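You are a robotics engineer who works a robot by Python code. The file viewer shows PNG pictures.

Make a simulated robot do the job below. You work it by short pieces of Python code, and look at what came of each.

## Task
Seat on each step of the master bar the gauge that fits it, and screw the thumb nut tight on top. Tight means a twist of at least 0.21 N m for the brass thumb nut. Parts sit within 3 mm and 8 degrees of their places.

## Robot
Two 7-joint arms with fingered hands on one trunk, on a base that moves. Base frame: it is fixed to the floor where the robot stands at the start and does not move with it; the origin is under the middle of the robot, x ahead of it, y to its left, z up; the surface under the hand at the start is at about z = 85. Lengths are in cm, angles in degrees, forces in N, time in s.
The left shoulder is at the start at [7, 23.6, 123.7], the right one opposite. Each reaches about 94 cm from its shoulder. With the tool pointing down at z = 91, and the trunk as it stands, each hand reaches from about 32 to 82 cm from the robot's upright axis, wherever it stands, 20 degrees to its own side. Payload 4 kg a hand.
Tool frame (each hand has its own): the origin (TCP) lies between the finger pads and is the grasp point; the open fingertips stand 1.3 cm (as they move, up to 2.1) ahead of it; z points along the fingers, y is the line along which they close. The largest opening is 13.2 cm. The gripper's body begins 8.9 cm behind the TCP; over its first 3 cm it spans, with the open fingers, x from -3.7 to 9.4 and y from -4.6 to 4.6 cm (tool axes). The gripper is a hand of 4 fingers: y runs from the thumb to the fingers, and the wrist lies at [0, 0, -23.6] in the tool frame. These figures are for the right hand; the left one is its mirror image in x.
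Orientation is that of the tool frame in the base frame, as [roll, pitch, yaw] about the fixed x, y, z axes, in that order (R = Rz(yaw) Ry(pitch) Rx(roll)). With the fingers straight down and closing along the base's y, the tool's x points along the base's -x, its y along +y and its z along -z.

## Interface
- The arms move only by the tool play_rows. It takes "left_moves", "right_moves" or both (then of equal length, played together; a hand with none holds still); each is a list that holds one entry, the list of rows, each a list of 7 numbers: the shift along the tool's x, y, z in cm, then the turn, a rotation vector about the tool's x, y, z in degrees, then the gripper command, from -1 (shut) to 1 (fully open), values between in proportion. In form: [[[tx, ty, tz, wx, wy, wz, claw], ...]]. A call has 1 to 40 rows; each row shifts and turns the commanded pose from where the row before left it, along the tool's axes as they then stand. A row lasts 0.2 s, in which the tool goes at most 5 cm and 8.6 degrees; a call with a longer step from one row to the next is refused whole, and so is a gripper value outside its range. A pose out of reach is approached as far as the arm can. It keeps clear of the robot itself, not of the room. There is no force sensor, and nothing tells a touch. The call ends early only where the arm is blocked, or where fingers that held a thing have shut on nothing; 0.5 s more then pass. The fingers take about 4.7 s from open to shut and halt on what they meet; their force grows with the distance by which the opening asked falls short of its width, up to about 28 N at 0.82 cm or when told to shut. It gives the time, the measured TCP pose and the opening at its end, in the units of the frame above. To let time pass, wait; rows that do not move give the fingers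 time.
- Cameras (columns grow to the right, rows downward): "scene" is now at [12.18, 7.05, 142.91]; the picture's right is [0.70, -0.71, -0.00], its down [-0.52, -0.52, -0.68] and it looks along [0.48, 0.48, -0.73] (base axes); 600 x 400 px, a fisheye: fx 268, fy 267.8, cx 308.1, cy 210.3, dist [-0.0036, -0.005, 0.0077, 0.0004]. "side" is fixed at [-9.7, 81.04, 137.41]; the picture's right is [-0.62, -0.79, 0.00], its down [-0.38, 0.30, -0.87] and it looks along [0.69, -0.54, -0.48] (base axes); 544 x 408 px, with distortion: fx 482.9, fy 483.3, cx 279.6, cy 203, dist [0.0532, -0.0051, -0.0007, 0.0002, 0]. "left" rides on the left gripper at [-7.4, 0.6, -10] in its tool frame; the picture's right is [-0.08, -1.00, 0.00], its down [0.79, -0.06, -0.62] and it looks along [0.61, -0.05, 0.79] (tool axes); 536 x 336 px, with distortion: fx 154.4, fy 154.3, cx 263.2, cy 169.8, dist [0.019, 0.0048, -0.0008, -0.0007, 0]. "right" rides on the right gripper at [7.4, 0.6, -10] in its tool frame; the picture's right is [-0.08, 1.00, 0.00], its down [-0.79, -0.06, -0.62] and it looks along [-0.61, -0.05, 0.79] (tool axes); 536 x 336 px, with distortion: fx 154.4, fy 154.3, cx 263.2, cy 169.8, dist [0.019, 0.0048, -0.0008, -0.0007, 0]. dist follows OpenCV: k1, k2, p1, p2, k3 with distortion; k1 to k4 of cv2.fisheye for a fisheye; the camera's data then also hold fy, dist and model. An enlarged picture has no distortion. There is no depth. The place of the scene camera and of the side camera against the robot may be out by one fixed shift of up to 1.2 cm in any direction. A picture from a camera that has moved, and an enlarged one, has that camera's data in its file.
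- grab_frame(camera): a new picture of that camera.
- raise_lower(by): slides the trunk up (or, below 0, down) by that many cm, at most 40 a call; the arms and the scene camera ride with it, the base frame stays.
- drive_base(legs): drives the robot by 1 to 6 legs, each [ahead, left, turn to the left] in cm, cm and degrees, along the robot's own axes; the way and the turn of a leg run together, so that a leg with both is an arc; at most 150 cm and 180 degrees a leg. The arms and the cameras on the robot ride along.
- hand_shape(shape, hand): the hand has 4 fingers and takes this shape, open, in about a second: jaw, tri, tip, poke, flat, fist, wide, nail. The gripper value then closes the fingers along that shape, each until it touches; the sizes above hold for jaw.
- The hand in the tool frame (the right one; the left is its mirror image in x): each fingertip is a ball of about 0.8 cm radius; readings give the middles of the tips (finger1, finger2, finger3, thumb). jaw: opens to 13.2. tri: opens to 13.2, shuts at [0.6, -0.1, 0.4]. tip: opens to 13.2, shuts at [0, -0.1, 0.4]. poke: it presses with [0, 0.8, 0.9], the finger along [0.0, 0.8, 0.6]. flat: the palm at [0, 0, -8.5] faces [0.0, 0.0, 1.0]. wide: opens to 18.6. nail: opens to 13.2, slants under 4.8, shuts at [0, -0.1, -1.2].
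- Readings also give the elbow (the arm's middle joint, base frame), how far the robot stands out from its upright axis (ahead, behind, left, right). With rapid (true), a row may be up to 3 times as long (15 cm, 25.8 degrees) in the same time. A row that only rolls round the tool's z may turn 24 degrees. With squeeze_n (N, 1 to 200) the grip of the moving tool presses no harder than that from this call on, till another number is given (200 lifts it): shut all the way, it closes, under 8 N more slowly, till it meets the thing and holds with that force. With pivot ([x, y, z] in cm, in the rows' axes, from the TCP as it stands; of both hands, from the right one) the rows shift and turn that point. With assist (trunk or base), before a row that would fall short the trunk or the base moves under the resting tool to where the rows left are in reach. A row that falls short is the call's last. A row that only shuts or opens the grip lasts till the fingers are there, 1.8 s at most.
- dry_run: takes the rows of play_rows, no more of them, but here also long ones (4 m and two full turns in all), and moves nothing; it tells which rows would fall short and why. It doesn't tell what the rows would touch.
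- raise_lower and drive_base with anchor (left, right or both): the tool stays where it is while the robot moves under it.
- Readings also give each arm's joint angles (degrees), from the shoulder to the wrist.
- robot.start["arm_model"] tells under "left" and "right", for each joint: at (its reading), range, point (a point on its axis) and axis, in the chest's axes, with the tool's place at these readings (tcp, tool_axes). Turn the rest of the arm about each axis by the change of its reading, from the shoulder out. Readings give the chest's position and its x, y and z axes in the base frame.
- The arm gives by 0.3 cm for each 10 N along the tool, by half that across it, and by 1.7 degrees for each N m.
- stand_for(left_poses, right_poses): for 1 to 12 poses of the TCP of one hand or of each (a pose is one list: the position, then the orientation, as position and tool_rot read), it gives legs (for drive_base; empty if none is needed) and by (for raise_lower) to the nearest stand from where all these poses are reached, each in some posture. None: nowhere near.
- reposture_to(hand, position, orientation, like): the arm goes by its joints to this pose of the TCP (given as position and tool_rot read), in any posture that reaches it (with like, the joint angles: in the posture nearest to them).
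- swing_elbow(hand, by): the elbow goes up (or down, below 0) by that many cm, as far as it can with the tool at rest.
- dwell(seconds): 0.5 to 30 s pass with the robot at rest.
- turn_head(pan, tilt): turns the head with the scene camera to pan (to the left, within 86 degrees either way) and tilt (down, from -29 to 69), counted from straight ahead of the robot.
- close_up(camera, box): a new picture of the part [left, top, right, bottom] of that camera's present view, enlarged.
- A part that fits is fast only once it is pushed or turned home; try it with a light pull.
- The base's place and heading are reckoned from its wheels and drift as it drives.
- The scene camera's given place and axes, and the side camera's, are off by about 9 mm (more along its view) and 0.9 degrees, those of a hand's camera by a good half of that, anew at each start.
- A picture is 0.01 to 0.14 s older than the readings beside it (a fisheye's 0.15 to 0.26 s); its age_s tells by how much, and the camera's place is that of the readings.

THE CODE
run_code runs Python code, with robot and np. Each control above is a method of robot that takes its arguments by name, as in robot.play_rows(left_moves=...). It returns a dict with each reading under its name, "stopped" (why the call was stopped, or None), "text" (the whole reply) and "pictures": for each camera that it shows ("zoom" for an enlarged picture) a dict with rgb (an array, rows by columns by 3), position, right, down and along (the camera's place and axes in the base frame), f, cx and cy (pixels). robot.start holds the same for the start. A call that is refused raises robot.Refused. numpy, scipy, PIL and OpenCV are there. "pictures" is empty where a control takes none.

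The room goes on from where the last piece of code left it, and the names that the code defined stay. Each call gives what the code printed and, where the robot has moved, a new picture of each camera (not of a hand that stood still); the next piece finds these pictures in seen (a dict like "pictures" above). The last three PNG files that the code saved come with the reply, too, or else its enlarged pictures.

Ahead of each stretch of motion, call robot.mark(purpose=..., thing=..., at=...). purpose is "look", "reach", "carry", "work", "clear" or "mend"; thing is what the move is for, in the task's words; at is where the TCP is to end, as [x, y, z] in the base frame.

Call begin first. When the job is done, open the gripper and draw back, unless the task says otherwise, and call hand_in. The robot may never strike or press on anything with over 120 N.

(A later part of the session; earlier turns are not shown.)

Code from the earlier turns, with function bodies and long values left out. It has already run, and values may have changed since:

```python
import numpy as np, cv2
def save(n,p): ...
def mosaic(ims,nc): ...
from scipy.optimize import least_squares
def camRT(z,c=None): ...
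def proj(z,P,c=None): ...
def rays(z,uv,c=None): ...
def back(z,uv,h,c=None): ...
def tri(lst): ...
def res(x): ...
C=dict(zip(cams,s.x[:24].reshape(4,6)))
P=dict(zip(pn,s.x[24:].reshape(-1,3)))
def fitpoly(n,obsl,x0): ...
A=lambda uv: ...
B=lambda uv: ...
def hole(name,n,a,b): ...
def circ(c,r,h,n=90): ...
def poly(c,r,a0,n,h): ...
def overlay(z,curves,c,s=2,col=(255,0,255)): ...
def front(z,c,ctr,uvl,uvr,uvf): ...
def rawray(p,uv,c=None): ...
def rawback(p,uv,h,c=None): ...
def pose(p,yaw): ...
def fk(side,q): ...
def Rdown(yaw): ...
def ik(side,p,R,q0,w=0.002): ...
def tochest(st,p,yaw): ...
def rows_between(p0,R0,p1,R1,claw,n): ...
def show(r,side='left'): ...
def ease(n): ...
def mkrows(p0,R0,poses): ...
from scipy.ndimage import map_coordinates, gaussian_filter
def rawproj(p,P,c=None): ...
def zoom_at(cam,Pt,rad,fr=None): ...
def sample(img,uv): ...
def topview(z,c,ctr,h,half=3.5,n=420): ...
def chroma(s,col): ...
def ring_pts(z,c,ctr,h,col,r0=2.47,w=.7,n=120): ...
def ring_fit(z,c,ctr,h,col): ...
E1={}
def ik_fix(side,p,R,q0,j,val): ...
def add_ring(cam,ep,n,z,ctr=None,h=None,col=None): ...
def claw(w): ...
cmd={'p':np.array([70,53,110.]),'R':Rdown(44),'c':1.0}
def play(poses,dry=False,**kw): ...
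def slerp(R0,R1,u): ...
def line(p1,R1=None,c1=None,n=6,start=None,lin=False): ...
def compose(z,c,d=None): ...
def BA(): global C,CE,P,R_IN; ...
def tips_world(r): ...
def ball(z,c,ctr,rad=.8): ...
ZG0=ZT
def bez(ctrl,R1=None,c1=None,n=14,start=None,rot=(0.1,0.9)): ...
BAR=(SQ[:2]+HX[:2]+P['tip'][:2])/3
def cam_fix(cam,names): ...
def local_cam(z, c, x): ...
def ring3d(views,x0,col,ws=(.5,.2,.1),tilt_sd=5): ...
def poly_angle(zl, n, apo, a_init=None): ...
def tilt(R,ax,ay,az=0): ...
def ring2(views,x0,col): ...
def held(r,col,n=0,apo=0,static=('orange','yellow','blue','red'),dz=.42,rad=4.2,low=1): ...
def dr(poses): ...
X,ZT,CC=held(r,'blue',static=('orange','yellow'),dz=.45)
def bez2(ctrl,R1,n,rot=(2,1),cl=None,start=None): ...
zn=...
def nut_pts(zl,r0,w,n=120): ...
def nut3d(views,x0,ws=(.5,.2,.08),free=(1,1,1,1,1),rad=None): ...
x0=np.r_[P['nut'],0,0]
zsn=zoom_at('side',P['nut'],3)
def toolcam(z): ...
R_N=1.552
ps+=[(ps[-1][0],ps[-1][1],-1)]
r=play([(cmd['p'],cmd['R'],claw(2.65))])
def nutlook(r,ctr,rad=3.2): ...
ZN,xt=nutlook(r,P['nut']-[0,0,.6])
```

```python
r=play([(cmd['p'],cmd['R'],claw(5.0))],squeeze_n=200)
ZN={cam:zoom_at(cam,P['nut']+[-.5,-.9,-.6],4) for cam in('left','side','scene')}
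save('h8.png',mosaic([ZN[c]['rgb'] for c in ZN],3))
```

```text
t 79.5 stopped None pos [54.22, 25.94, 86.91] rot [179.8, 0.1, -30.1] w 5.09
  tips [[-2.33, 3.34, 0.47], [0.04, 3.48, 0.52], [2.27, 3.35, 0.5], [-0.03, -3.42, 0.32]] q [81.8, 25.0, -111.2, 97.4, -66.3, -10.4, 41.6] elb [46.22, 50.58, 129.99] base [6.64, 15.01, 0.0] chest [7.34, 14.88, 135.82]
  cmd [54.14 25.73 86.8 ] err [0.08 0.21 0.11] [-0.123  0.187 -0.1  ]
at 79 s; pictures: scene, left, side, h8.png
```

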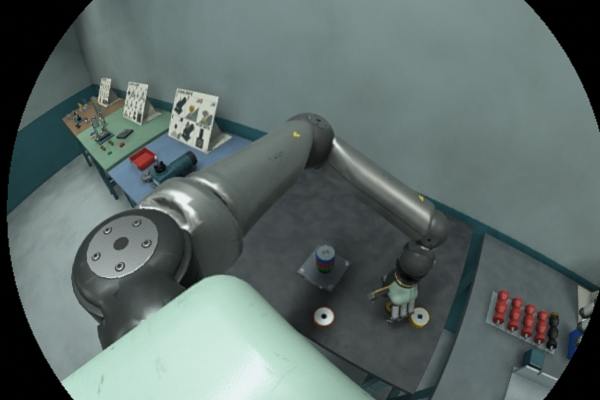

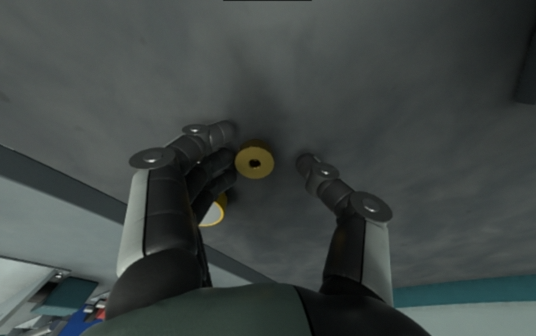

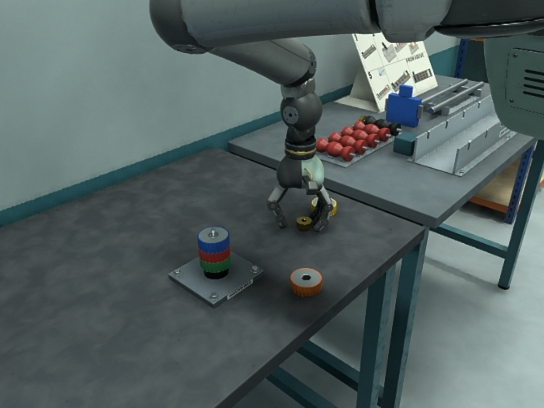

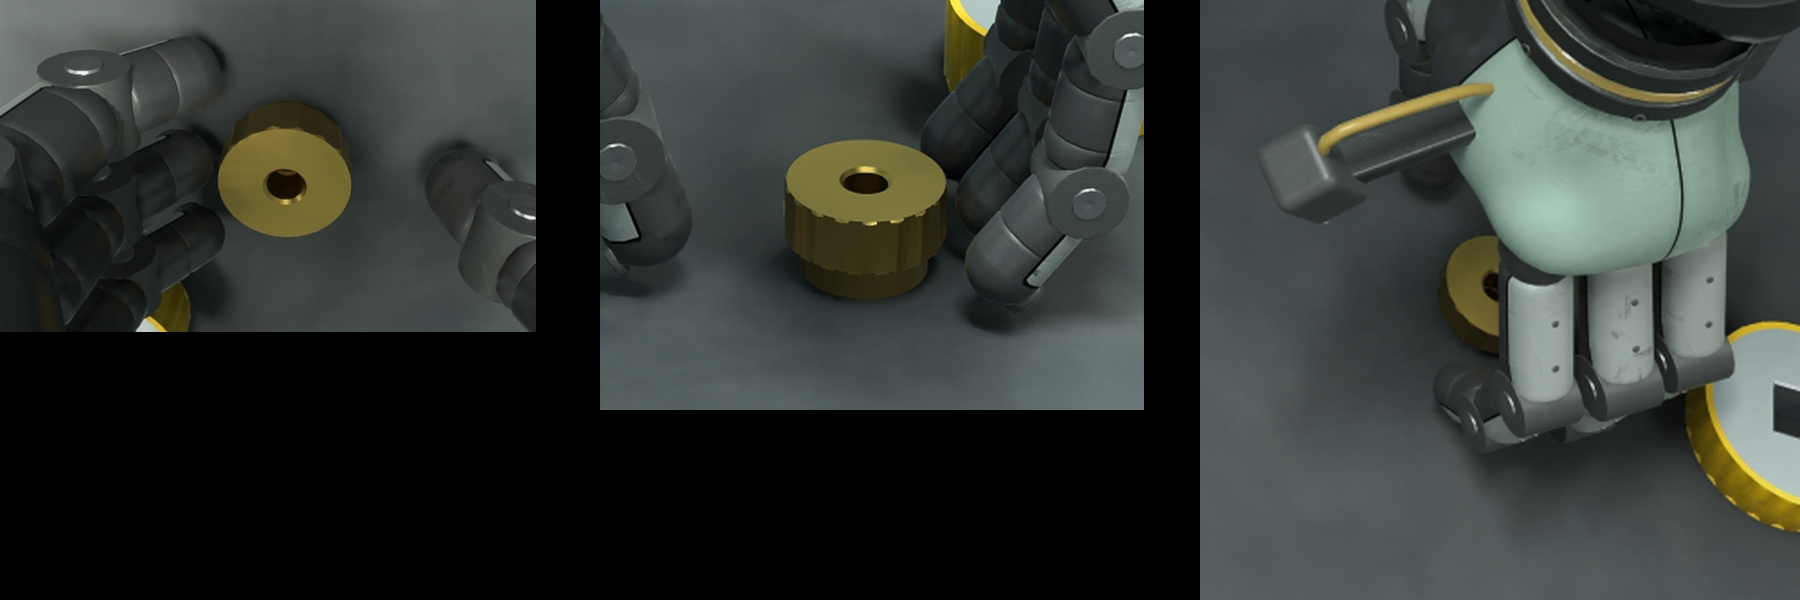

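```python
xt=nut3d([(toolcam(ZN['left']),C['left'])],[0,.9,-.1,0,0]); print(xt)
xs=nut3d([(ZN['side'],C['side'])],np.r_[P['nut']+[-.45,-.8,0],0,0],free=(1,1,0,0,0)); print(xs)
q=cmd['p']+cmd['R']@np.r_[xt[0][:2],0]; print(q)
q[:2]=(q[:2]*2+xs[0][:2])/3; q[2]=86.75
robot.mark(purpose='mend',thing='brass thumb nut',at=q.tolist())
r=play(line(q,Rdown(140),n=4))
r=robot.hand_shape(shape='tip',hand='left'); show(r); cmd['c']=1.0
NP=np.r_[xs[0][:2],86.96]
ZN={cam:zoom_at(cam,NP-[0,0,.6],3.2) for cam in('left','side')}
print(nut3d([(toolcam(ZN['left']),C['left'])],[0,0,-.1,0,0]))
```

```text
(array([ 0.008,  0.861, -0.011,  0.176,  0.041]), [120], 0.0, 0.0002)
(array([53.653, 24.962, 86.962,  0.   ,  0.   ]), [106], -0.0001, 0.0034)
[53.716 24.98  86.8  ]
t 80.6 stopped None pos [53.68, 25.19, 86.74] rot [-179.9, 0.2, -39.8] w 5.04
  tips [[-2.33, 3.34, 0.47], [-0.01, 3.28, 0.49], [2.27, 3.35, 0.5], [-0.03, -3.42, 0.32]] q [83.2, 23.2, -113.5, 98.0, -65.1, -9.9, 34.3] elb [46.7, 49.52, 130.38] base [6.64, 15.01, 0.0] chest [7.27, 15.04, 135.74]
  cmd [53.695 24.974 86.75 ] err [-0.015  0.216 -0.01 ] [0.205 0.089 0.2  ]
t 81.5 stopped None pos [53.68, 25.2, 86.73] rot [-179.8, 0.3, -39.8] w 13.08
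  tips [[-2.23, 9.69, -0.76], [0.04, 7.26, 0.47], [2.31, 9.54, -0.7], [-0.07, -7.19, 0.54]] q [83.2, 23.2, -113.4, 98.0, -65.1, -9.9, 34.3] elb [46.7, 49.52, 130.38] base [6.64, 15.01, 0.0] chest [7.27, 15.03, 135.74]
(array([ 0.029,  0.013, -0.092, -0.352,  0.256]), [120], 0.0001, 0.0009)
at 82 s; pictures: scene, left, side, 284_zoom.png, 286_zoom.png
```

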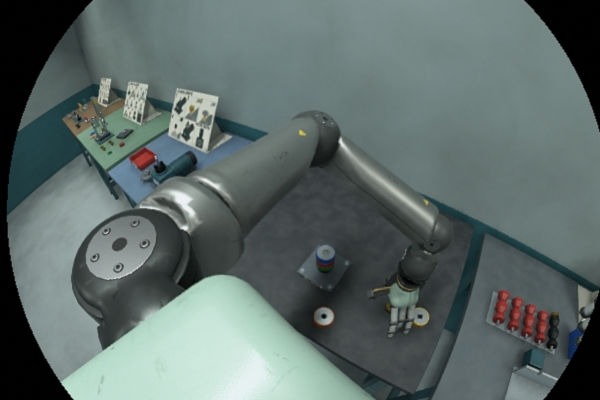

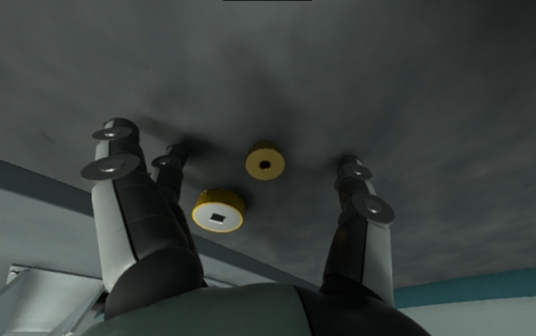

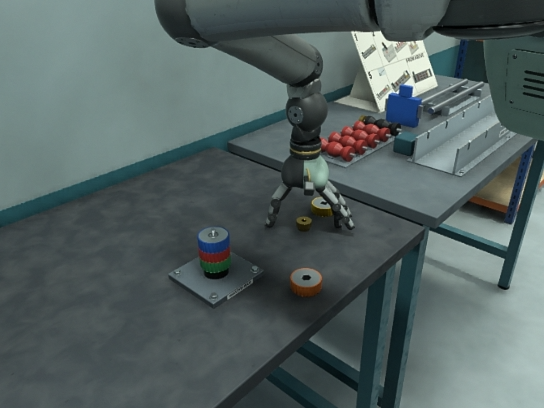

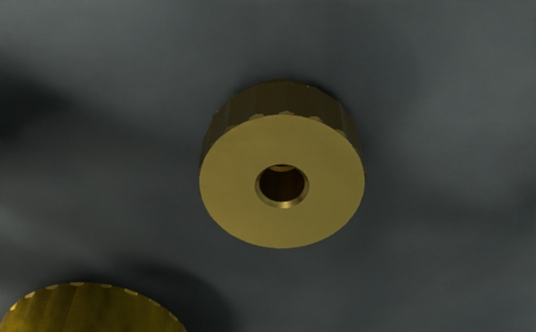

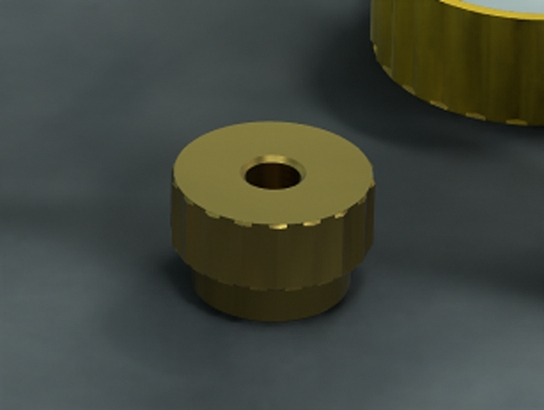

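```python
robot.mark(purpose='reach',thing='brass thumb nut',at=cmd['p'].tolist())
r=play([(cmd['p'],cmd['R'],c) for c in(claw(8.3),claw(3.8),-1)],squeeze_n=10)
ZN={cam:zoom_at(cam,NP-[0,0,.6],3.2) for cam in('left','side')}
print(nut3d([(toolcam(ZN['left']),C['left'])],[0,0,-.1,0,0]))
print(nut3d([(ZN['side'],C['side'])],np.r_[NP,0,0],free=(1,1,0,1,1)))
```

```text
t 86.0 stopped None pos [53.69, 25.21, 86.7] rot [-179.8, 0.3, -39.8] w 2.89
  tips [[-2.33, 8.9, -0.26], [-0.02, 2.42, 0.43], [2.34, 8.81, -0.13], [-0.01, -2.11, 0.3]] q [83.2, 23.2, -113.5, 98.0, -65.1, -9.9, 34.3] elb [46.7, 49.52, 130.38] base [6.64, 15.01, 0.0] chest [7.28, 15.04, 135.74]
  cmd [53.695 24.974 86.75 ] err [-0.005  0.236 -0.05 ] [0.346 0.102 0.199]
(array([ 0.034,  0.152, -0.127,  0.278,  0.183]), [120], -0.0, 0.0003)
(array([53.583, 24.861, 86.96 ,  0.409, -0.263]), [107], -0.0001, 0.0024)
at 86 s; pictures: scene, left, side, 290_zoom.png, 292_zoom.png
```

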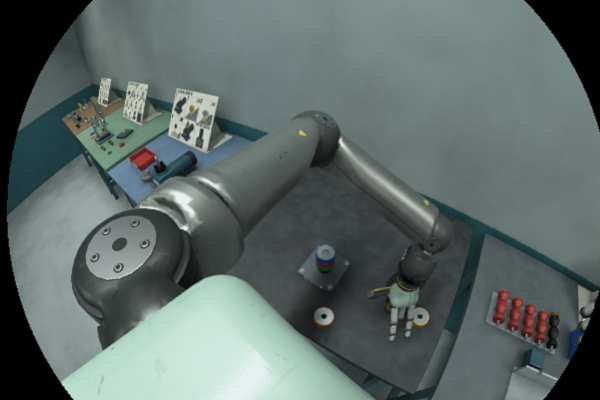

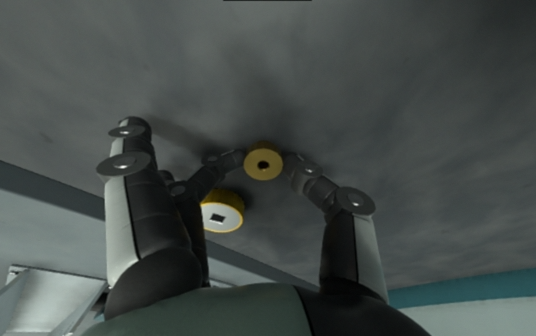

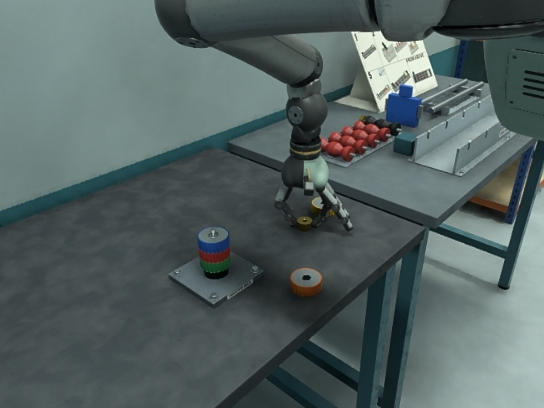

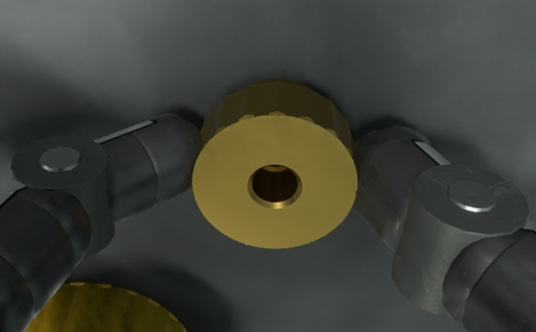

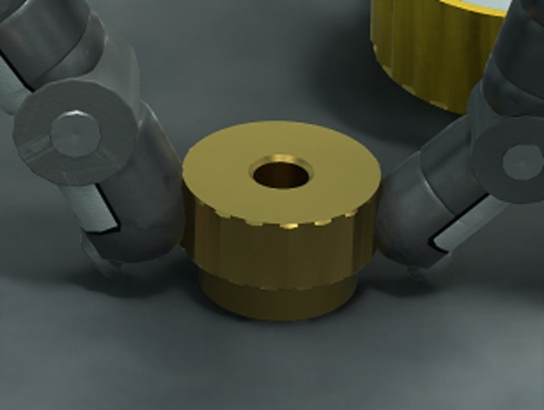

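```python
off=np.array([.03,.15,0]); Y0=288
tp=np.r_[BAR,97.3]-Rdown(Y0)@off
ps=bez2([cmd['p']+[0,0,12],[tp[0]+1,tp[1]-8,101],[*tp[:2],101],tp],Rdown(Y0),24,rot=(3,1))
t=robot.dry_run(left_moves=[mkrows(cmd['p'],cmd['R'],ps)])['text']; print(t)
if t.startswith('every'):
    robot.mark(purpose='carry',thing='brass thumb nut',at=[tp[0],tp[1],96.8])
    r=play(ps)
def nutbar(r,name='h9.png',x0t=(0,.15,-.13,0,0)):
    p=np.array(r['left_position'])
    ZN={cam:zoom_at(cam,np.r_[BAR,p[2]-1.2],3.4) for cam in('left','side','scene')}
    xt=nut3d([(toolcam(ZN['left']),C['left'])],x0t); print(' nut in tool',xt)
    xw=nut3d([(ZN['left'],C['left'])],np.r_[p+cmd['R']@xt[0][:3],0,0]); print(' nut by hand cam',xw)
    xb=ring3d([(ZN['left'],C['left'])],np.r_[BAR,93.95,0,0],'blue'); print(' blue by hand cam',xb,' nut-blue',xw[0]-xb[0])
    save(name,mosaic([ZN[c]['rgb'] for c in ZN],3)); return ZN,xt[0],xw[0],xb[0]
ZN,xt,xw,xb=nutbar(r)
```

```text
every row is in reach
left fingertips at the last pose, as now bent (base frame): [[59.9, 48.2, 97.5], [53.1, 48.4, 96.8], [58.4, 52.6, 97.4], [48.8, 47.0, 97.0]]
t 91.5 stopped None pos [50.67, 47.67, 97.34] rot [-179.9, 0.0, 107.9] w 2.89
  tips [[-2.24, 7.81, 0.45], [-0.02, 2.42, 0.43], [2.34, 8.92, -0.12], [0.04, -2.01, 0.28]] q [100.5, 62.0, -116.3, 116.9, -72.6, -3.2, 161.3] elb [32.53, 67.8, 137.72] base [6.64, 15.01, 0.0] chest [7.35, 15.07, 135.31]
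  cmd [50.788 47.534 97.3  ] err [-0.118  0.136  0.04 ] [-0.031  0.095 -0.1  ]
 nut in tool (array([ 0.033,  0.159, -0.13 ,  0.55 ,  0.105]), [120], -0.0001, 0.0001)
 nut by hand cam (array([51.009, 47.788, 97.581, -0.072,  0.551]), [120], 0.0, 0.0001)
 blue by hand cam (array([50.843, 47.755, 93.992, -0.041, -0.231]), [74], 0.0005)  nut-blue [ 0.165  0.034  3.589 -0.031  0.782]
at 92 s; pictures: scene, left, side, h9.png
```

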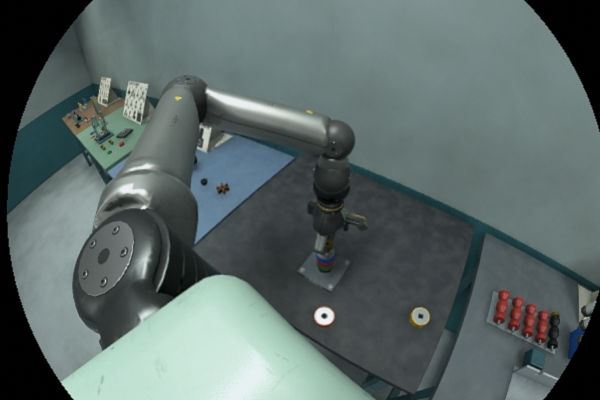

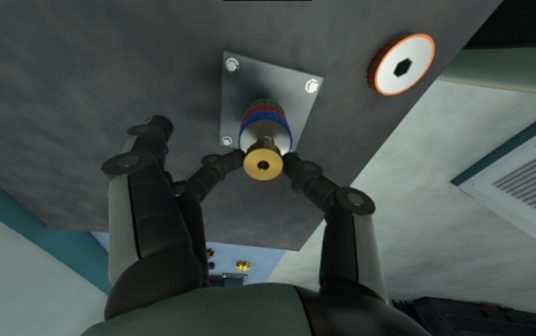

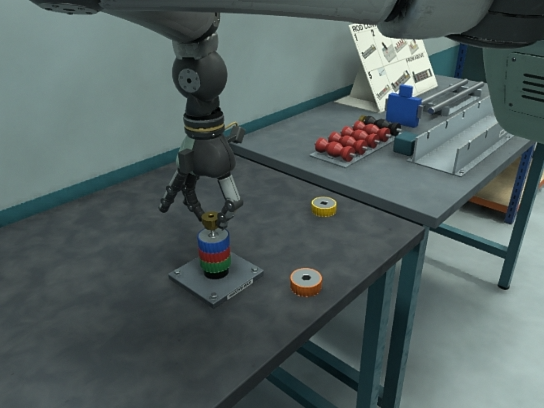

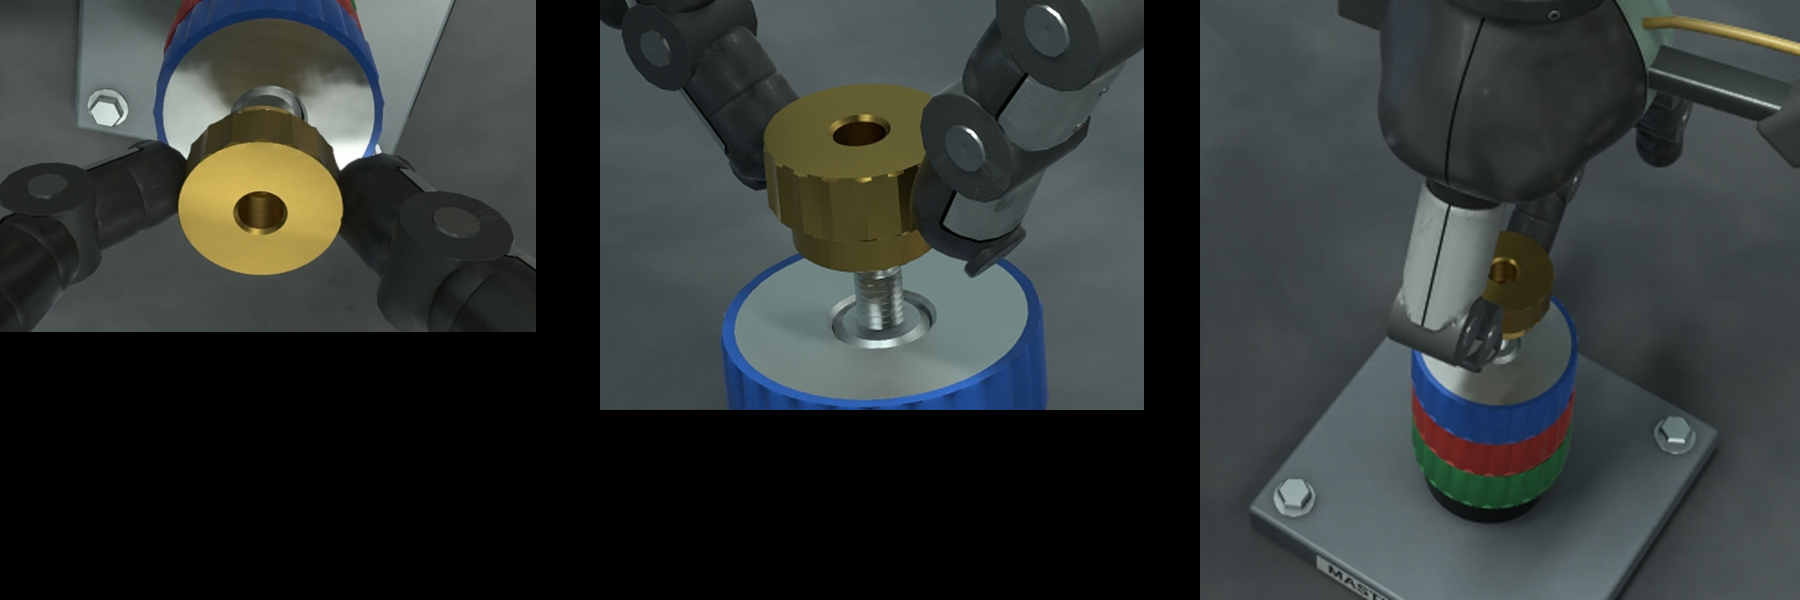

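```python
xs=nut3d([(ZN['side'],C['side'])],np.r_[xw[:2]-xb[:2]+BAR,93.95+xw[2]-xb[2],0,.6],free=(1,1,0,0,0)); print(xs,xs[0][:2]-BAR)
print(ring_fit(ZN['side'],C['side'],BAR,93.95,'blue')[0][:2]-BAR)
p=cmd['p']+[-.10,-.04,0]
ps=line([p[0],p[1],97.1],n=2,lin=True); ps+=line([p[0],p[1],96.55],n=4,start=ps[-1])
r=play(ps)
ZN,xt,xw,xb=nutbar(r,'h10.png')
```

```text
(array([51.066, 47.653, 97.539,  0.   ,  0.6  ]), [80], -0.0013, 0.0034) [0.144 0.044]
[-0.048  0.02 ]
t 92.8 stopped None pos [50.6, 47.67, 96.65] rot [-179.9, 0.0, 107.8] w 2.89
  tips [[-2.24, 7.81, 0.45], [-0.02, 2.42, 0.43], [2.34, 8.92, -0.12], [0.04, -2.01, 0.28]] q [99.5, 61.8, -116.5, 116.7, -71.8, -4.0, 161.1] elb [33.01, 67.76, 137.43] base [6.64, 15.01, 0.0] chest [7.36, 15.07, 135.31]
  cmd [50.688 47.494 96.55 ] err [-0.088  0.176  0.1  ] [-0.031  0.095 -0.2  ]
 nut in tool (array([ 0.029,  0.158, -0.133,  0.497,  0.077]), [120], 0.0, 0.0001)
 nut by hand cam (array([50.844, 47.726, 96.872,  0.017,  0.383]), [120], 0.0001, 0.0006)
 blue by hand cam (array([50.774, 47.774, 94.008,  1.464,  0.296]), [66], 0.0006)  nut-blue [ 0.071 -0.048  2.863 -1.446  0.087]
at 93 s; pictures: scene, left, side, h10.png
```

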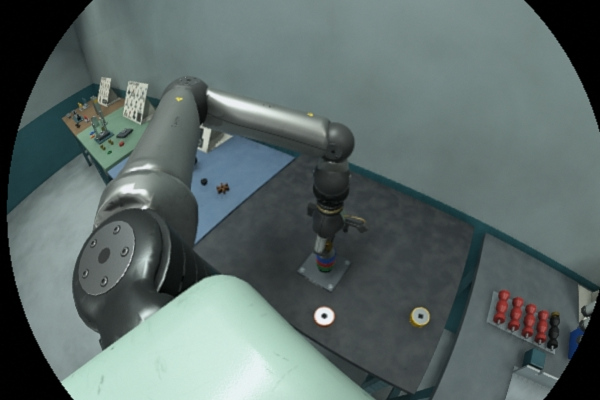

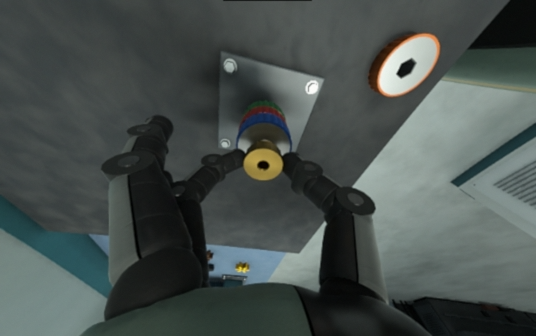

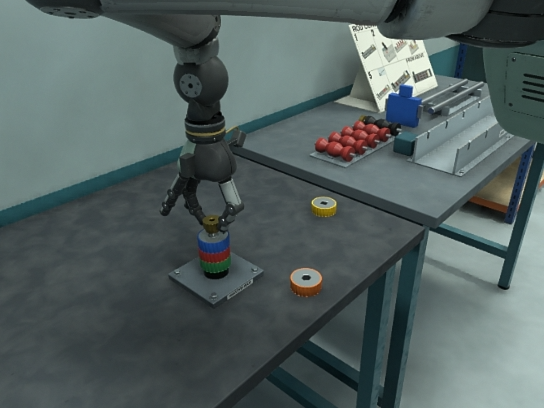

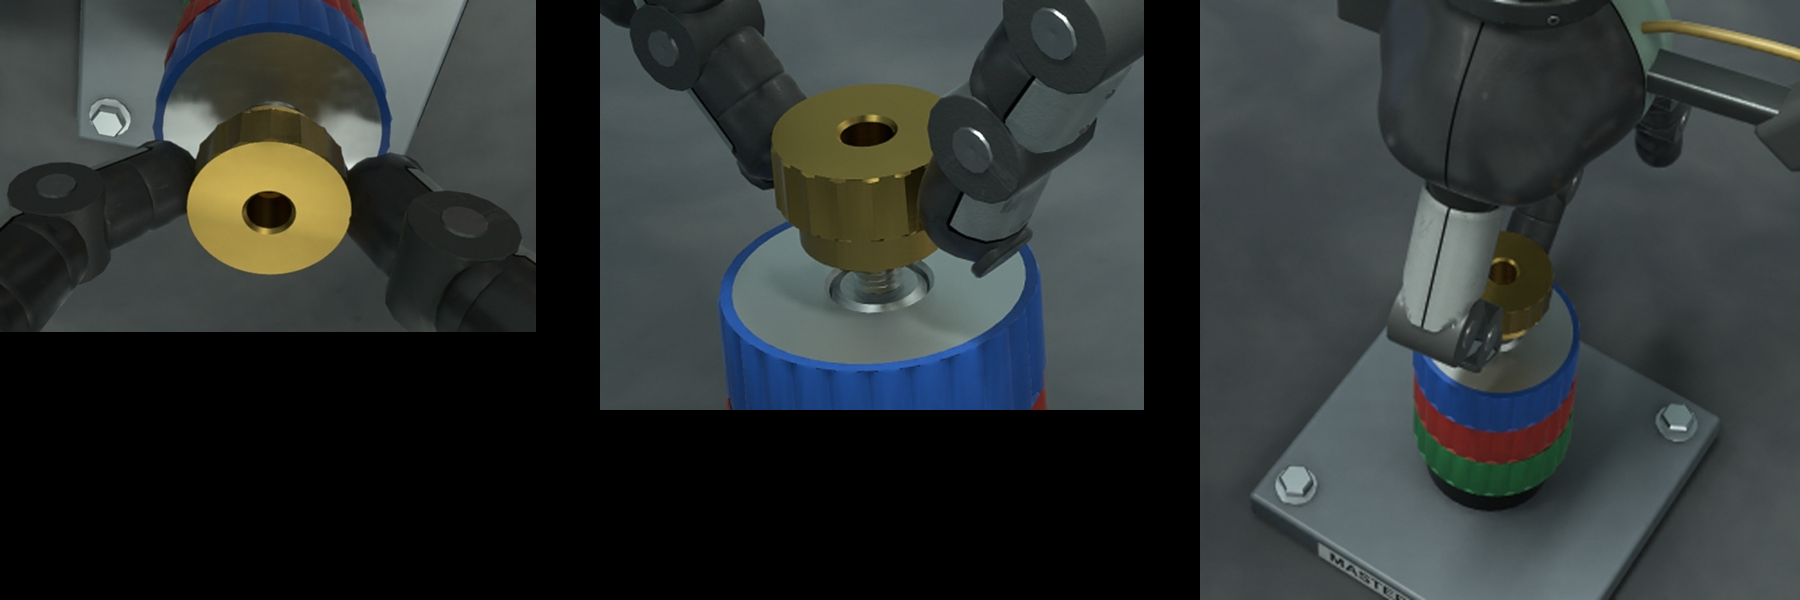

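```python
def nut_side(z0,z=None):
    z=z or zoom_at('side',np.r_[BAR,95.6],3.0); best=None
    for dz in(0,.15,-.15):
        xs=nut3d([(z,C['side'])],np.r_[BAR,z0+dz,0,0],free=(1,1,0,0,0),ws=(.3,.15,.08))
        zl=local_cam(z,C['side'],xs[0]); uv=nut_pts(zl,R_N,.08); sc=(abs(np.linalg.norm(back(zl,uv,0)[:,:2],axis=1)-R_N)<.015).sum()
        if best is None or sc>best[0]: best=(sc,xs)
    xs=best[1]; R,o=camRT(z,C['side']); d=xs[0][:3]-o; t=((BAR-o[:2])@d[:2])/(d[:2]@d[:2]); q=o+d*t
    print(' side: nut top',round(q[2],3),'lateral',q[:2]-BAR,'inliers',best[0]); return q[2]
nut_side(96.8)
r=play(line(cmd['p']+[-.02,0,-.3],n=3))
ZN,xt,xw,xb=nutbar(r,'h11.png'); nut_side(96.6)
```

```text
side: nut top 96.886 lateral [-0.001 -0.003] inliers 59
t 93.9 stopped None pos [50.81, 47.71, 96.24] rot [-180.0, 0.0, 108.0] w 2.89
  tips [[-2.24, 7.81, 0.45], [-0.02, 2.42, 0.43], [2.34, 8.92, -0.12], [0.04, -2.01, 0.28]] q [99.0, 61.7, -116.5, 116.5, -71.4, -4.4, 161.1] elb [32.68, 67.76, 137.04] base [6.64, 15.01, 0.0] chest [7.36, 15.11, 135.31]
  cmd [50.668 47.494 96.25 ] err [ 0.142  0.216 -0.01 ] [-0.  0.  0.]
 nut in tool (array([ 0.053,  0.159, -0.11 ,  0.019,  0.018]), [120], 0.0001, 0.0002)
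 nut by hand cam (array([50.802, 47.841, 96.503,  0.036, -0.031]), [120], 0.0001, 0.0002)
 blue by hand cam (array([50.761, 47.872, 94.054,  1.804,  0.41 ]), [63], 0.0012)  nut-blue [ 0.041 -0.032  2.448 -1.767 -0.441]
 side: nut top 96.438 lateral [-0.001 -0.002] inliers 70
at 94 s; pictures: scene, left, side, h11.png
```

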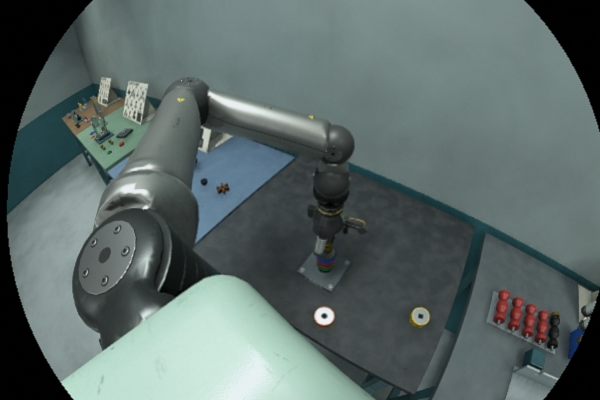

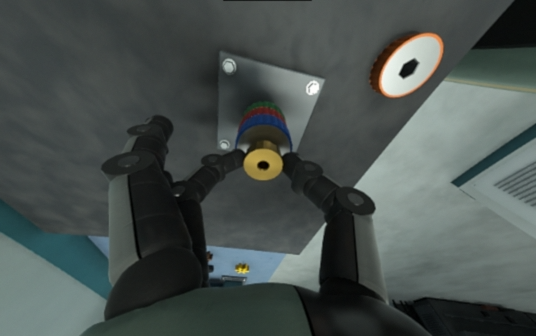

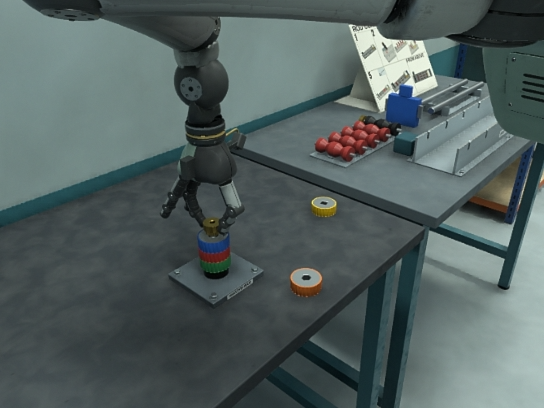

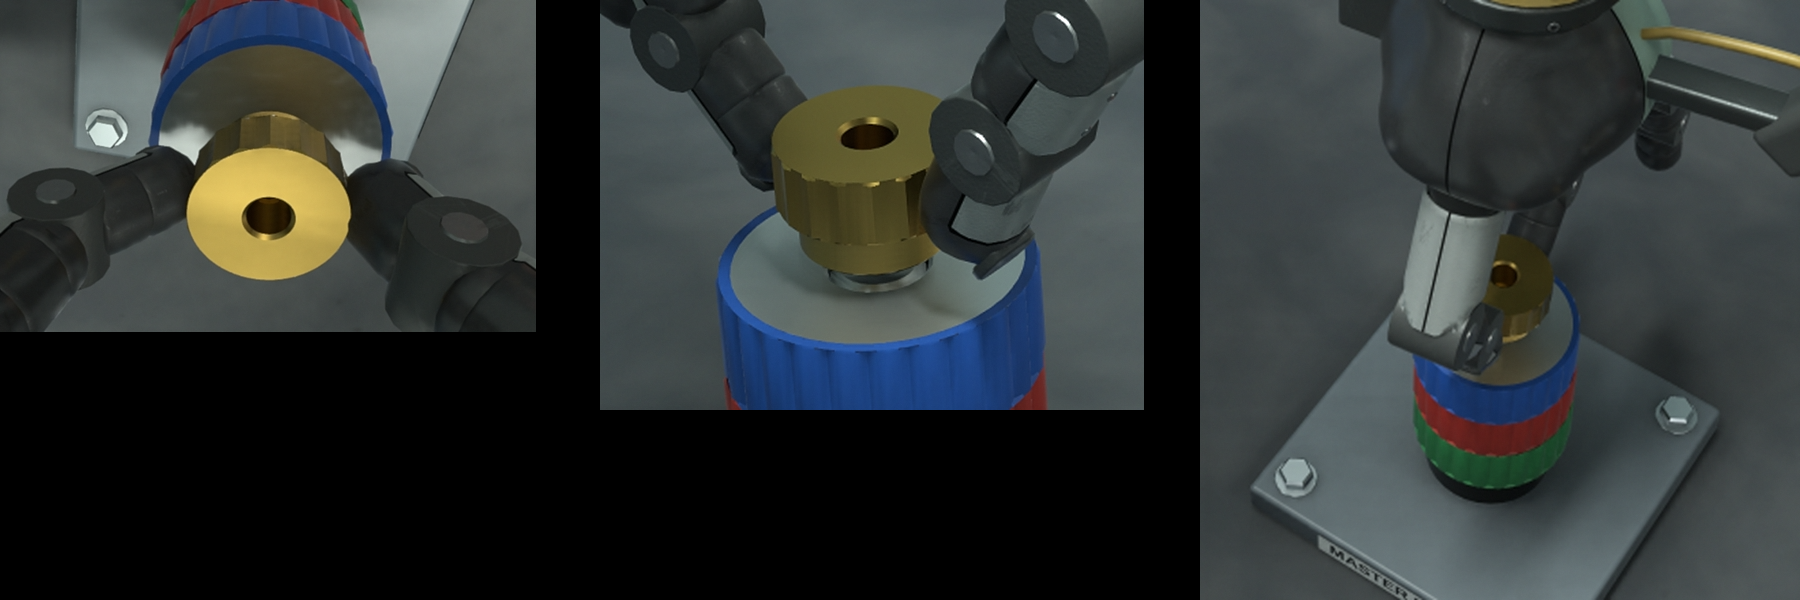

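```python
AX=np.array([50.81,47.585]); off=np.array([.045,.159,0]); cmd['yaw']=288.
def trap(total,vmax,ramp=2):
    m=int(np.ceil(abs(total)/vmax))+ramp-1
    while True:
        w=np.minimum(1,np.minimum(np.arange(1,m+1),np.arange(m,0,-1))/ramp)
        if abs(total)*w.max()/w.sum()<=vmax: return np.cumsum(w)/w.sum()
        m+=1
def turn(y1,z1,c,vmax=18,start=None,o=None):
    y0,z0=start or (cmd['yaw'],cmd['p'][2]); out=[]; o=off if o is None else o
    for u in trap(y1-y0,vmax):
        R=Rdown(y0+(y1-y0)*u); out.append((np.r_[AX,z0+(z1-z0)*u]-R@o,R,c))
    return out
def knurl_phase(zl):
    # angle of the knurl's facets round the rim, from the near side of the nut
    return None
robot.mark(purpose='work',thing='brass thumb nut',at=[AX[0],AX[1],96.05])
r=play(turn(-36,96.05,-1,16)); cmd['yaw']=-36.
ZN,xt,xw,xb=nutbar(r,'h12.png'); nut_side(96.35)
```

```text
t 98.6 stopped None pos [50.79, 47.67, 96.09] rot [-179.7, 0.3, 143.9] w 2.88
  tips [[-2.24, 7.81, 0.45], [0.03, 2.28, 0.51], [2.34, 8.92, -0.12], [-0.03, -2.19, 0.31]] q [105.9, 59.5, -126.6, 116.6, -65.7, -2.6, -162.1] elb [33.52, 66.99, 139.04] base [6.64, 15.01, 0.0] chest [7.35, 15.11, 135.58]
  cmd [50.753 47.43  96.05 ] err [0.037 0.24  0.04 ] [-0.419 -0.066 -0.101]
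 nut in tool (array([ 0.016,  0.111, -0.128, -0.228,  0.234]), [94], 0.0001, 0.0003)
 nut by hand cam (array([50.759, 47.745, 96.304,  0.12 ,  0.055]), [94], -0.0, 0.0004)
 blue by hand cam (array([50.71 , 47.77 , 93.948,  0.979,  0.855]), [64], 0.0022)  nut-blue [ 0.049 -0.025  2.356 -0.859 -0.8  ]
 side: nut top 96.328 lateral [-0.001 -0.002] inliers 103
at 99 s; pictures: scene, left, side, h12.png
```

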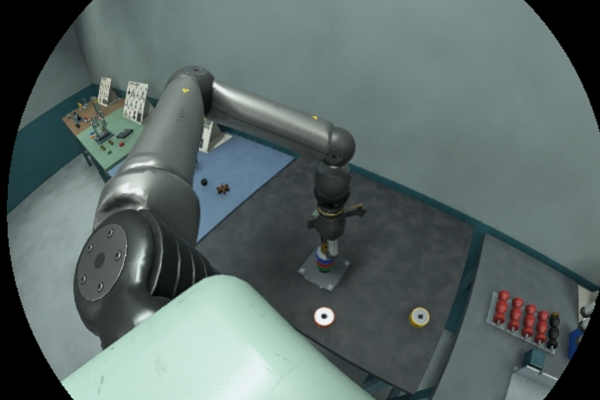

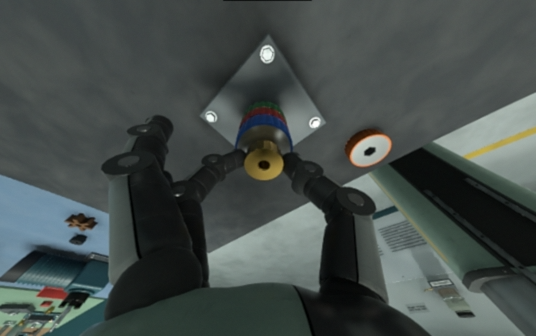

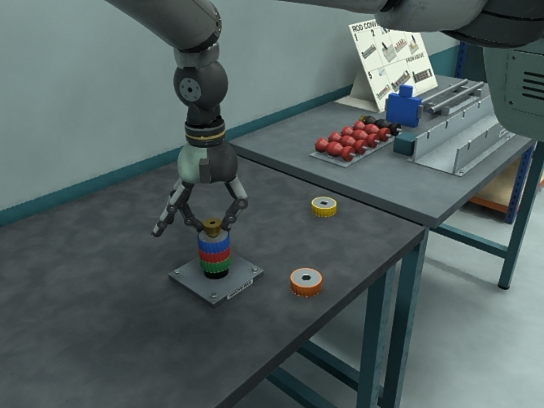

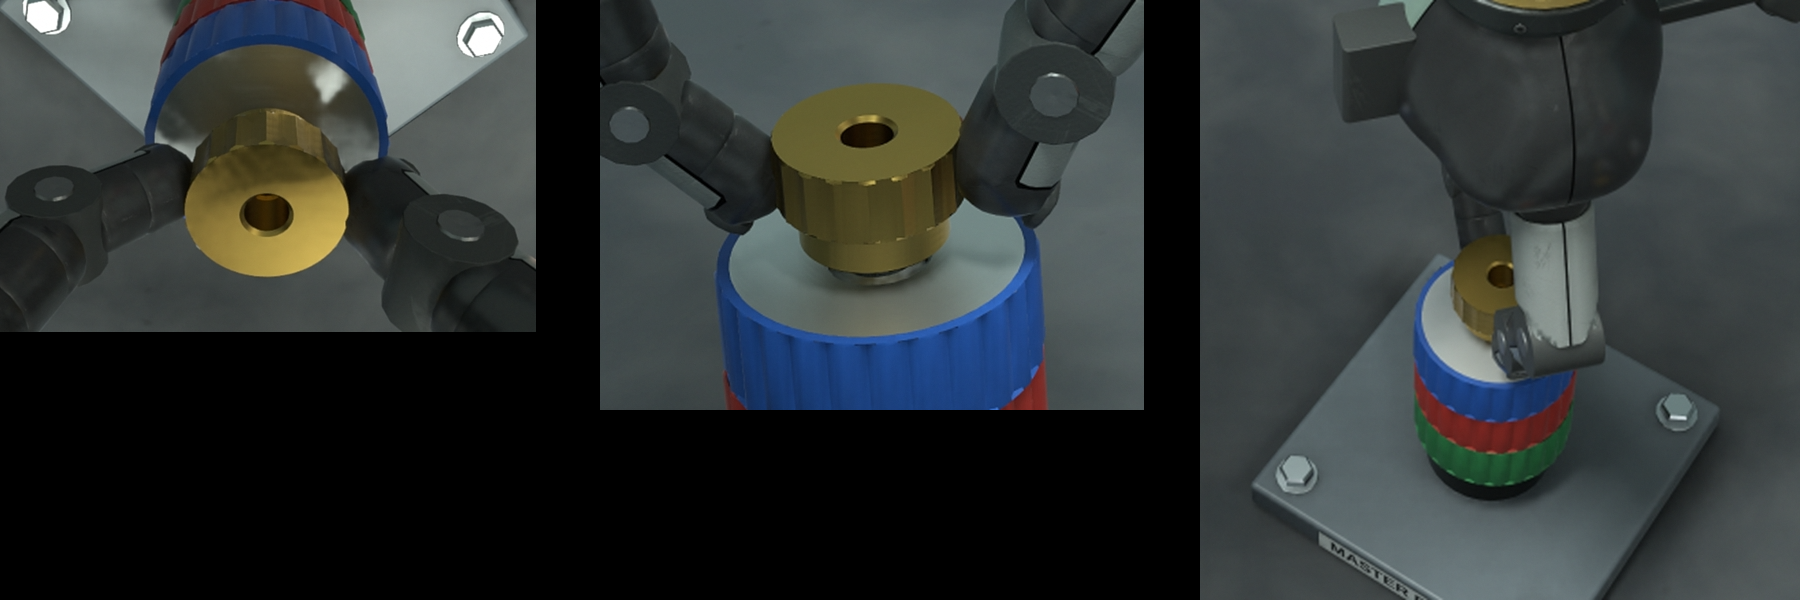

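```python
off=np.array([.03,.13,0]); top=96.328
def rewind(z):
    ps=[(cmd['p'],cmd['R'],claw(4.3))]+turn(288,z,claw(4.3),23.5); ps+=[(ps[-1][0],ps[-1][1],-1)]
    return ps
for k in range(2):
    robot.mark(purpose='work',thing='brass thumb nut',at=[AX[0],AX[1],top-.35])
    r=play(rewind(top-.21),squeeze_n=10); cmd['yaw']=288.
    assert not r['stopped'] and 2.6<r['left_grip_width']<3.2
    r=play(turn(-36,top-.21-.13,-1,20)); cmd['yaw']=-36.
    t2=nut_side(top-.11); print('sank',top-t2); ok=top-t2>.09; top=t2
    if not ok or r['stopped']: break
ZN,xt,xw,xb=nutbar(r,'h13.png')
```

```text
t 104.9 stopped None pos [50.71, 47.74, 95.99] rot [-179.6, -0.1, 107.8] w 2.81
  tips [[-2.35, 9.29, -0.39], [0.03, 2.28, 0.51], [2.31, 9.1, -0.4], [0.01, -2.22, 0.3]] q [90.4, 62.9, -106.2, 115.3, -75.6, -6.4, 159.4] elb [32.6, 67.92, 135.01] base [6.65, 15.01, 0.0] chest [7.36, 15.13, 135.61]
  cmd [50.696 47.516 96.118] err [ 0.014  0.224 -0.128] [-0.028  0.411 -0.2  ]
t 108.9 stopped None pos [50.81, 47.72, 95.83] rot [180.0, -0.2, 143.8] w 2.65
  tips [[-2.32, 7.78, 0.31], [0.02, 2.16, 0.48], [2.34, 8.69, 0.01], [0.01, -2.22, 0.3]] q [105.4, 59.1, -126.3, 116.4, -66.1, -3.0, -162.0] elb [33.67, 67.14, 139.11] base [6.65, 15.01, 0.0] chest [7.39, 15.15, 135.58]
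  cmd [50.758 47.462 95.988] err [ 0.052  0.258 -0.158] [ 0.118  0.162 -0.2  ]
 side: nut top 96.213 lateral [-0.002 -0.004] inliers 103
sank 0.11483147218821443
t 115.2 stopped None pos [50.77, 47.66, 95.82] rot [-179.8, 0.0, 108.0] w 2.86
  tips [[-2.32, 9.18, -0.29], [-0.11, 2.32, 0.52], [2.25, 9.22, -0.29], [-0.08, -2.15, 0.32]] q [89.4, 63.0, -105.2, 115.2, -75.8, -6.9, 159.5] elb [32.51, 68.21, 134.85] base [6.65, 15.01, 0.0] chest [7.32, 15.02, 135.66]
  cmd [50.696 47.516 96.003] err [ 0.074  0.144 -0.183] [-0.062  0.19   0.   ]
t 119.2 stopped None pos [50.76, 47.67, 95.65] rot [-179.8, -0.1, 143.8] w 2.85
  tips [[-2.28, 8.77, -0.04], [-0.11, 2.32, 0.52], [2.29, 8.41, 0.19], [-0.08, -2.15, 0.32]] q [104.5, 59.1, -126.0, 115.9, -65.6, -3.1, -162.3] elb [34.09, 67.03, 139.07] base [6.64, 15.01, 0.0] chest [7.27, 15.05, 135.86]
  cmd [50.758 47.462 95.873] err [ 0.002  0.208 -0.223] [-0.103  0.199 -0.2  ]
 side: nut top 96.104 lateral [-0.002 -0.003] inliers 99
sank 0.10943187074627758
 nut in tool (array([ 0.009,  0.093, -0.269, -0.246, -0.109]), [93], 0.0, 0.0002)
 nut by hand cam (array([50.716, 47.7  , 96.131,  0.027,  0.046]), [93], 0.0, 0.0004)
 blue by hand cam (array([50.659, 47.727, 93.983,  0.928,  0.786]), [59], 0.0018)  nut-blue [ 0.057 -0.026  2.148 -0.901 -0.74 ]
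at 119 s; pictures: scene, left, side, h13.png
```

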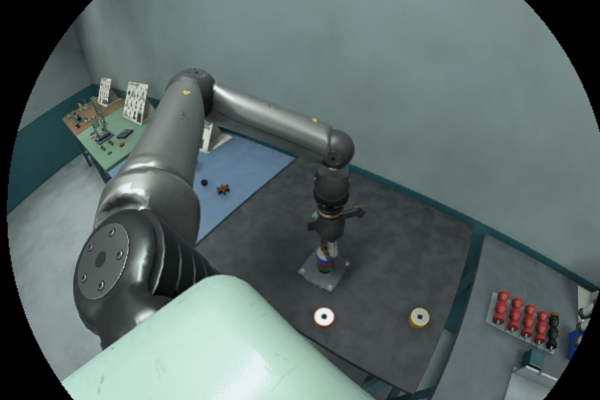

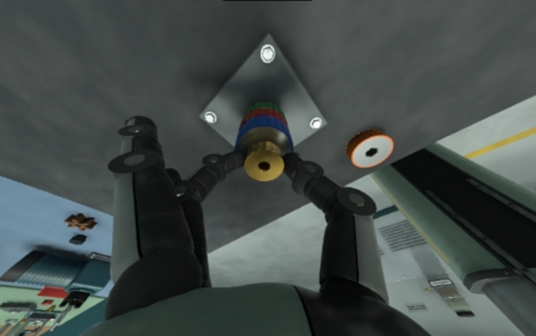

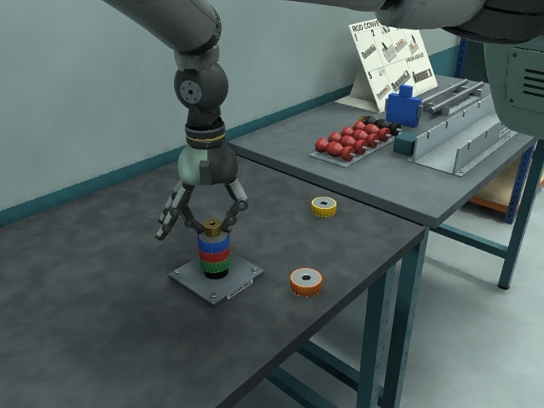

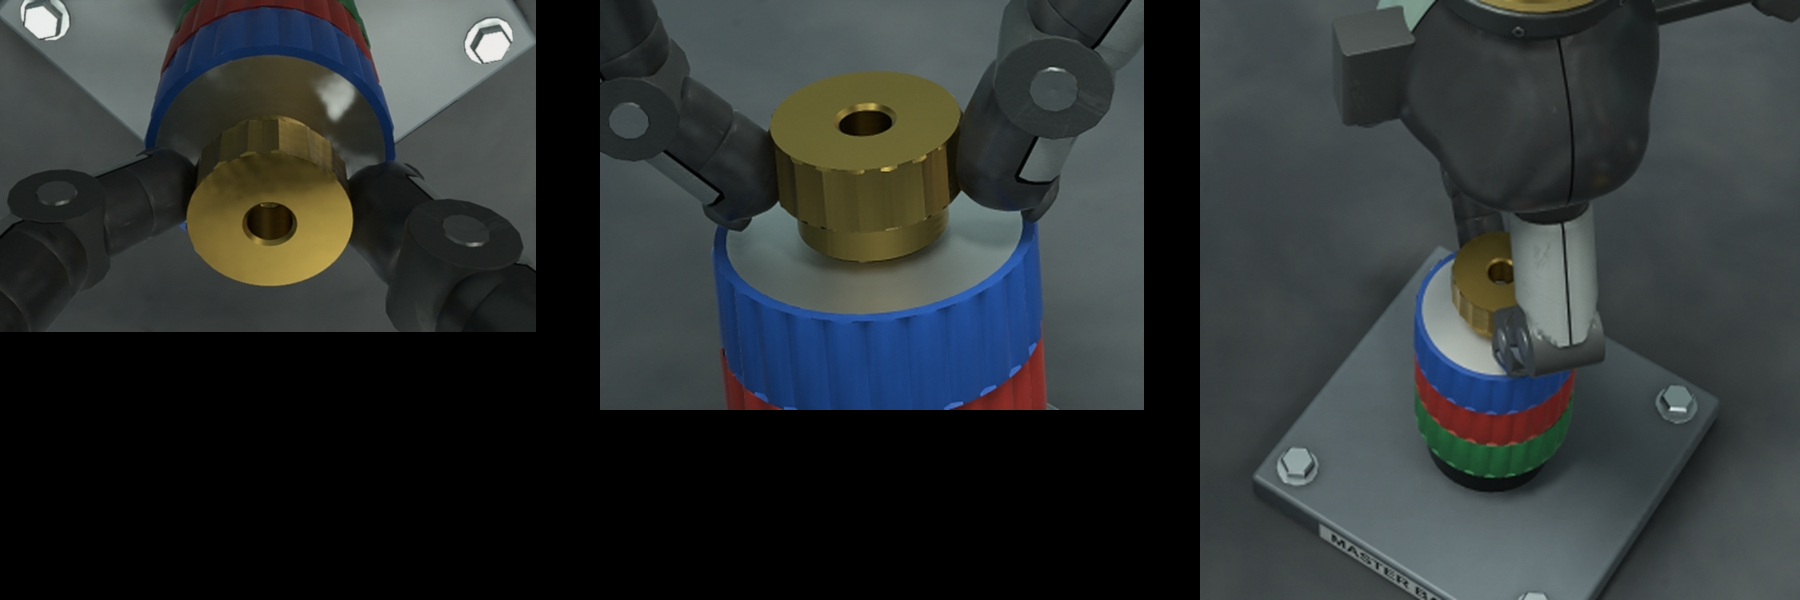

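```python
def unwrap(z,c,ctr,sgn,a0,span=65):
    a=np.radians(a0+np.arange(-span,span,.2)); h=np.arange(-.1,1.4,.01)
    Pp=np.stack([ctr[0]+1.59*np.cos(a)[None]+0*h[:,None],ctr[1]+1.59*np.sin(a)[None]+0*h[:,None],ctr[2]+sgn*h[:,None]+0*a[None]],-1)
    uv=proj(z,Pp.reshape(-1,3),c).reshape(len(h),len(a),2).astype(np.float32)
    return cv2.remap(z['rgb'],uv[...,0],uv[...,1],cv2.INTER_CUBIC)
KN=[]
def knurl(r,top):
    zl=zoom_at('left',np.r_[r['left_position'][:2],top-.5],2.1); zs_=zoom_at('side',np.r_[BAR,top-.5],2.3)
    xt=nut3d([(toolcam(zl),C['left'])],(0,.12,-.15,0,0))[0]; t=nut_side(top)
    U=(unwrap(toolcam(zl),C['left'],xt,1,180),unwrap(zs_,C['side'],np.r_[BAR,t],-1,151)); KN.append(U)
    print(' nut in tool',xt); return t
knurl(r,top)
robot.mark(purpose='work',thing='brass thumb nut',at=[AX[0],AX[1],top-.3])
r=play(rewind(top-.07),squeeze_n=10); cmd['yaw']=288.
knurl(r,top)
r=play(turn(-36,top-.07-.11,-1,20)); cmd['yaw']=-36.
t2=knurl(r,top-.11); print('sank',top-t2); top=t2
save('k1.png',np.clip(np.vstack([np.hstack(u) for u in KN]).astype(float)*1.8,0,255).astype(np.uint8))
```

```text
side: nut top 96.104 lateral [-0.001 -0.003] inliers 101
 nut in tool [ 0.019  0.09  -0.253 -0.196 -0.124]
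t 125.5 stopped None pos [50.67, 47.7, 95.74] rot [-179.7, -0.2, 107.8] w 2.82
  tips [[-2.3, 9.12, -0.37], [-0.11, 2.32, 0.52], [2.31, 9.27, -0.36], [-0.08, -2.15, 0.32]] q [90.5, 62.9, -106.2, 115.3, -75.7, -6.3, 159.4] elb [32.81, 67.6, 134.67] base [6.65, 15.01, 0.0] chest [7.35, 15.13, 135.48]
  cmd [50.696 47.516 96.034] err [-0.026  0.184 -0.294] [ 0.098  0.347 -0.199]
 side: nut top 96.104 lateral [0. 0.] inliers 74
 nut in tool [ 0.02   0.08  -0.17  -0.213 -0.245]
t 129.5 stopped None pos [50.79, 47.6, 95.75] rot [-180.0, -0.2, 143.9] w 2.95
  tips [[-2.33, 7.82, 0.33], [-0.11, 2.32, 0.52], [2.25, 7.81, 0.4], [0.0, -2.25, 0.31]] q [105.1, 59.1, -126.1, 116.2, -66.0, -3.1, -162.1] elb [33.79, 66.92, 139.05] base [6.64, 15.01, 0.0] chest [7.4, 15.11, 135.54]
  cmd [50.758 47.462 95.924] err [ 0.032  0.138 -0.174] [ 0.118  0.162 -0.1  ]
 side: nut top 95.991 lateral [-0.001 -0.003] inliers 98
 nut in tool [ 0.026  0.031 -0.189  0.035  0.055]
sank 0.11259811253655982
at 129 s; pictures: scene, side, k1.png
```

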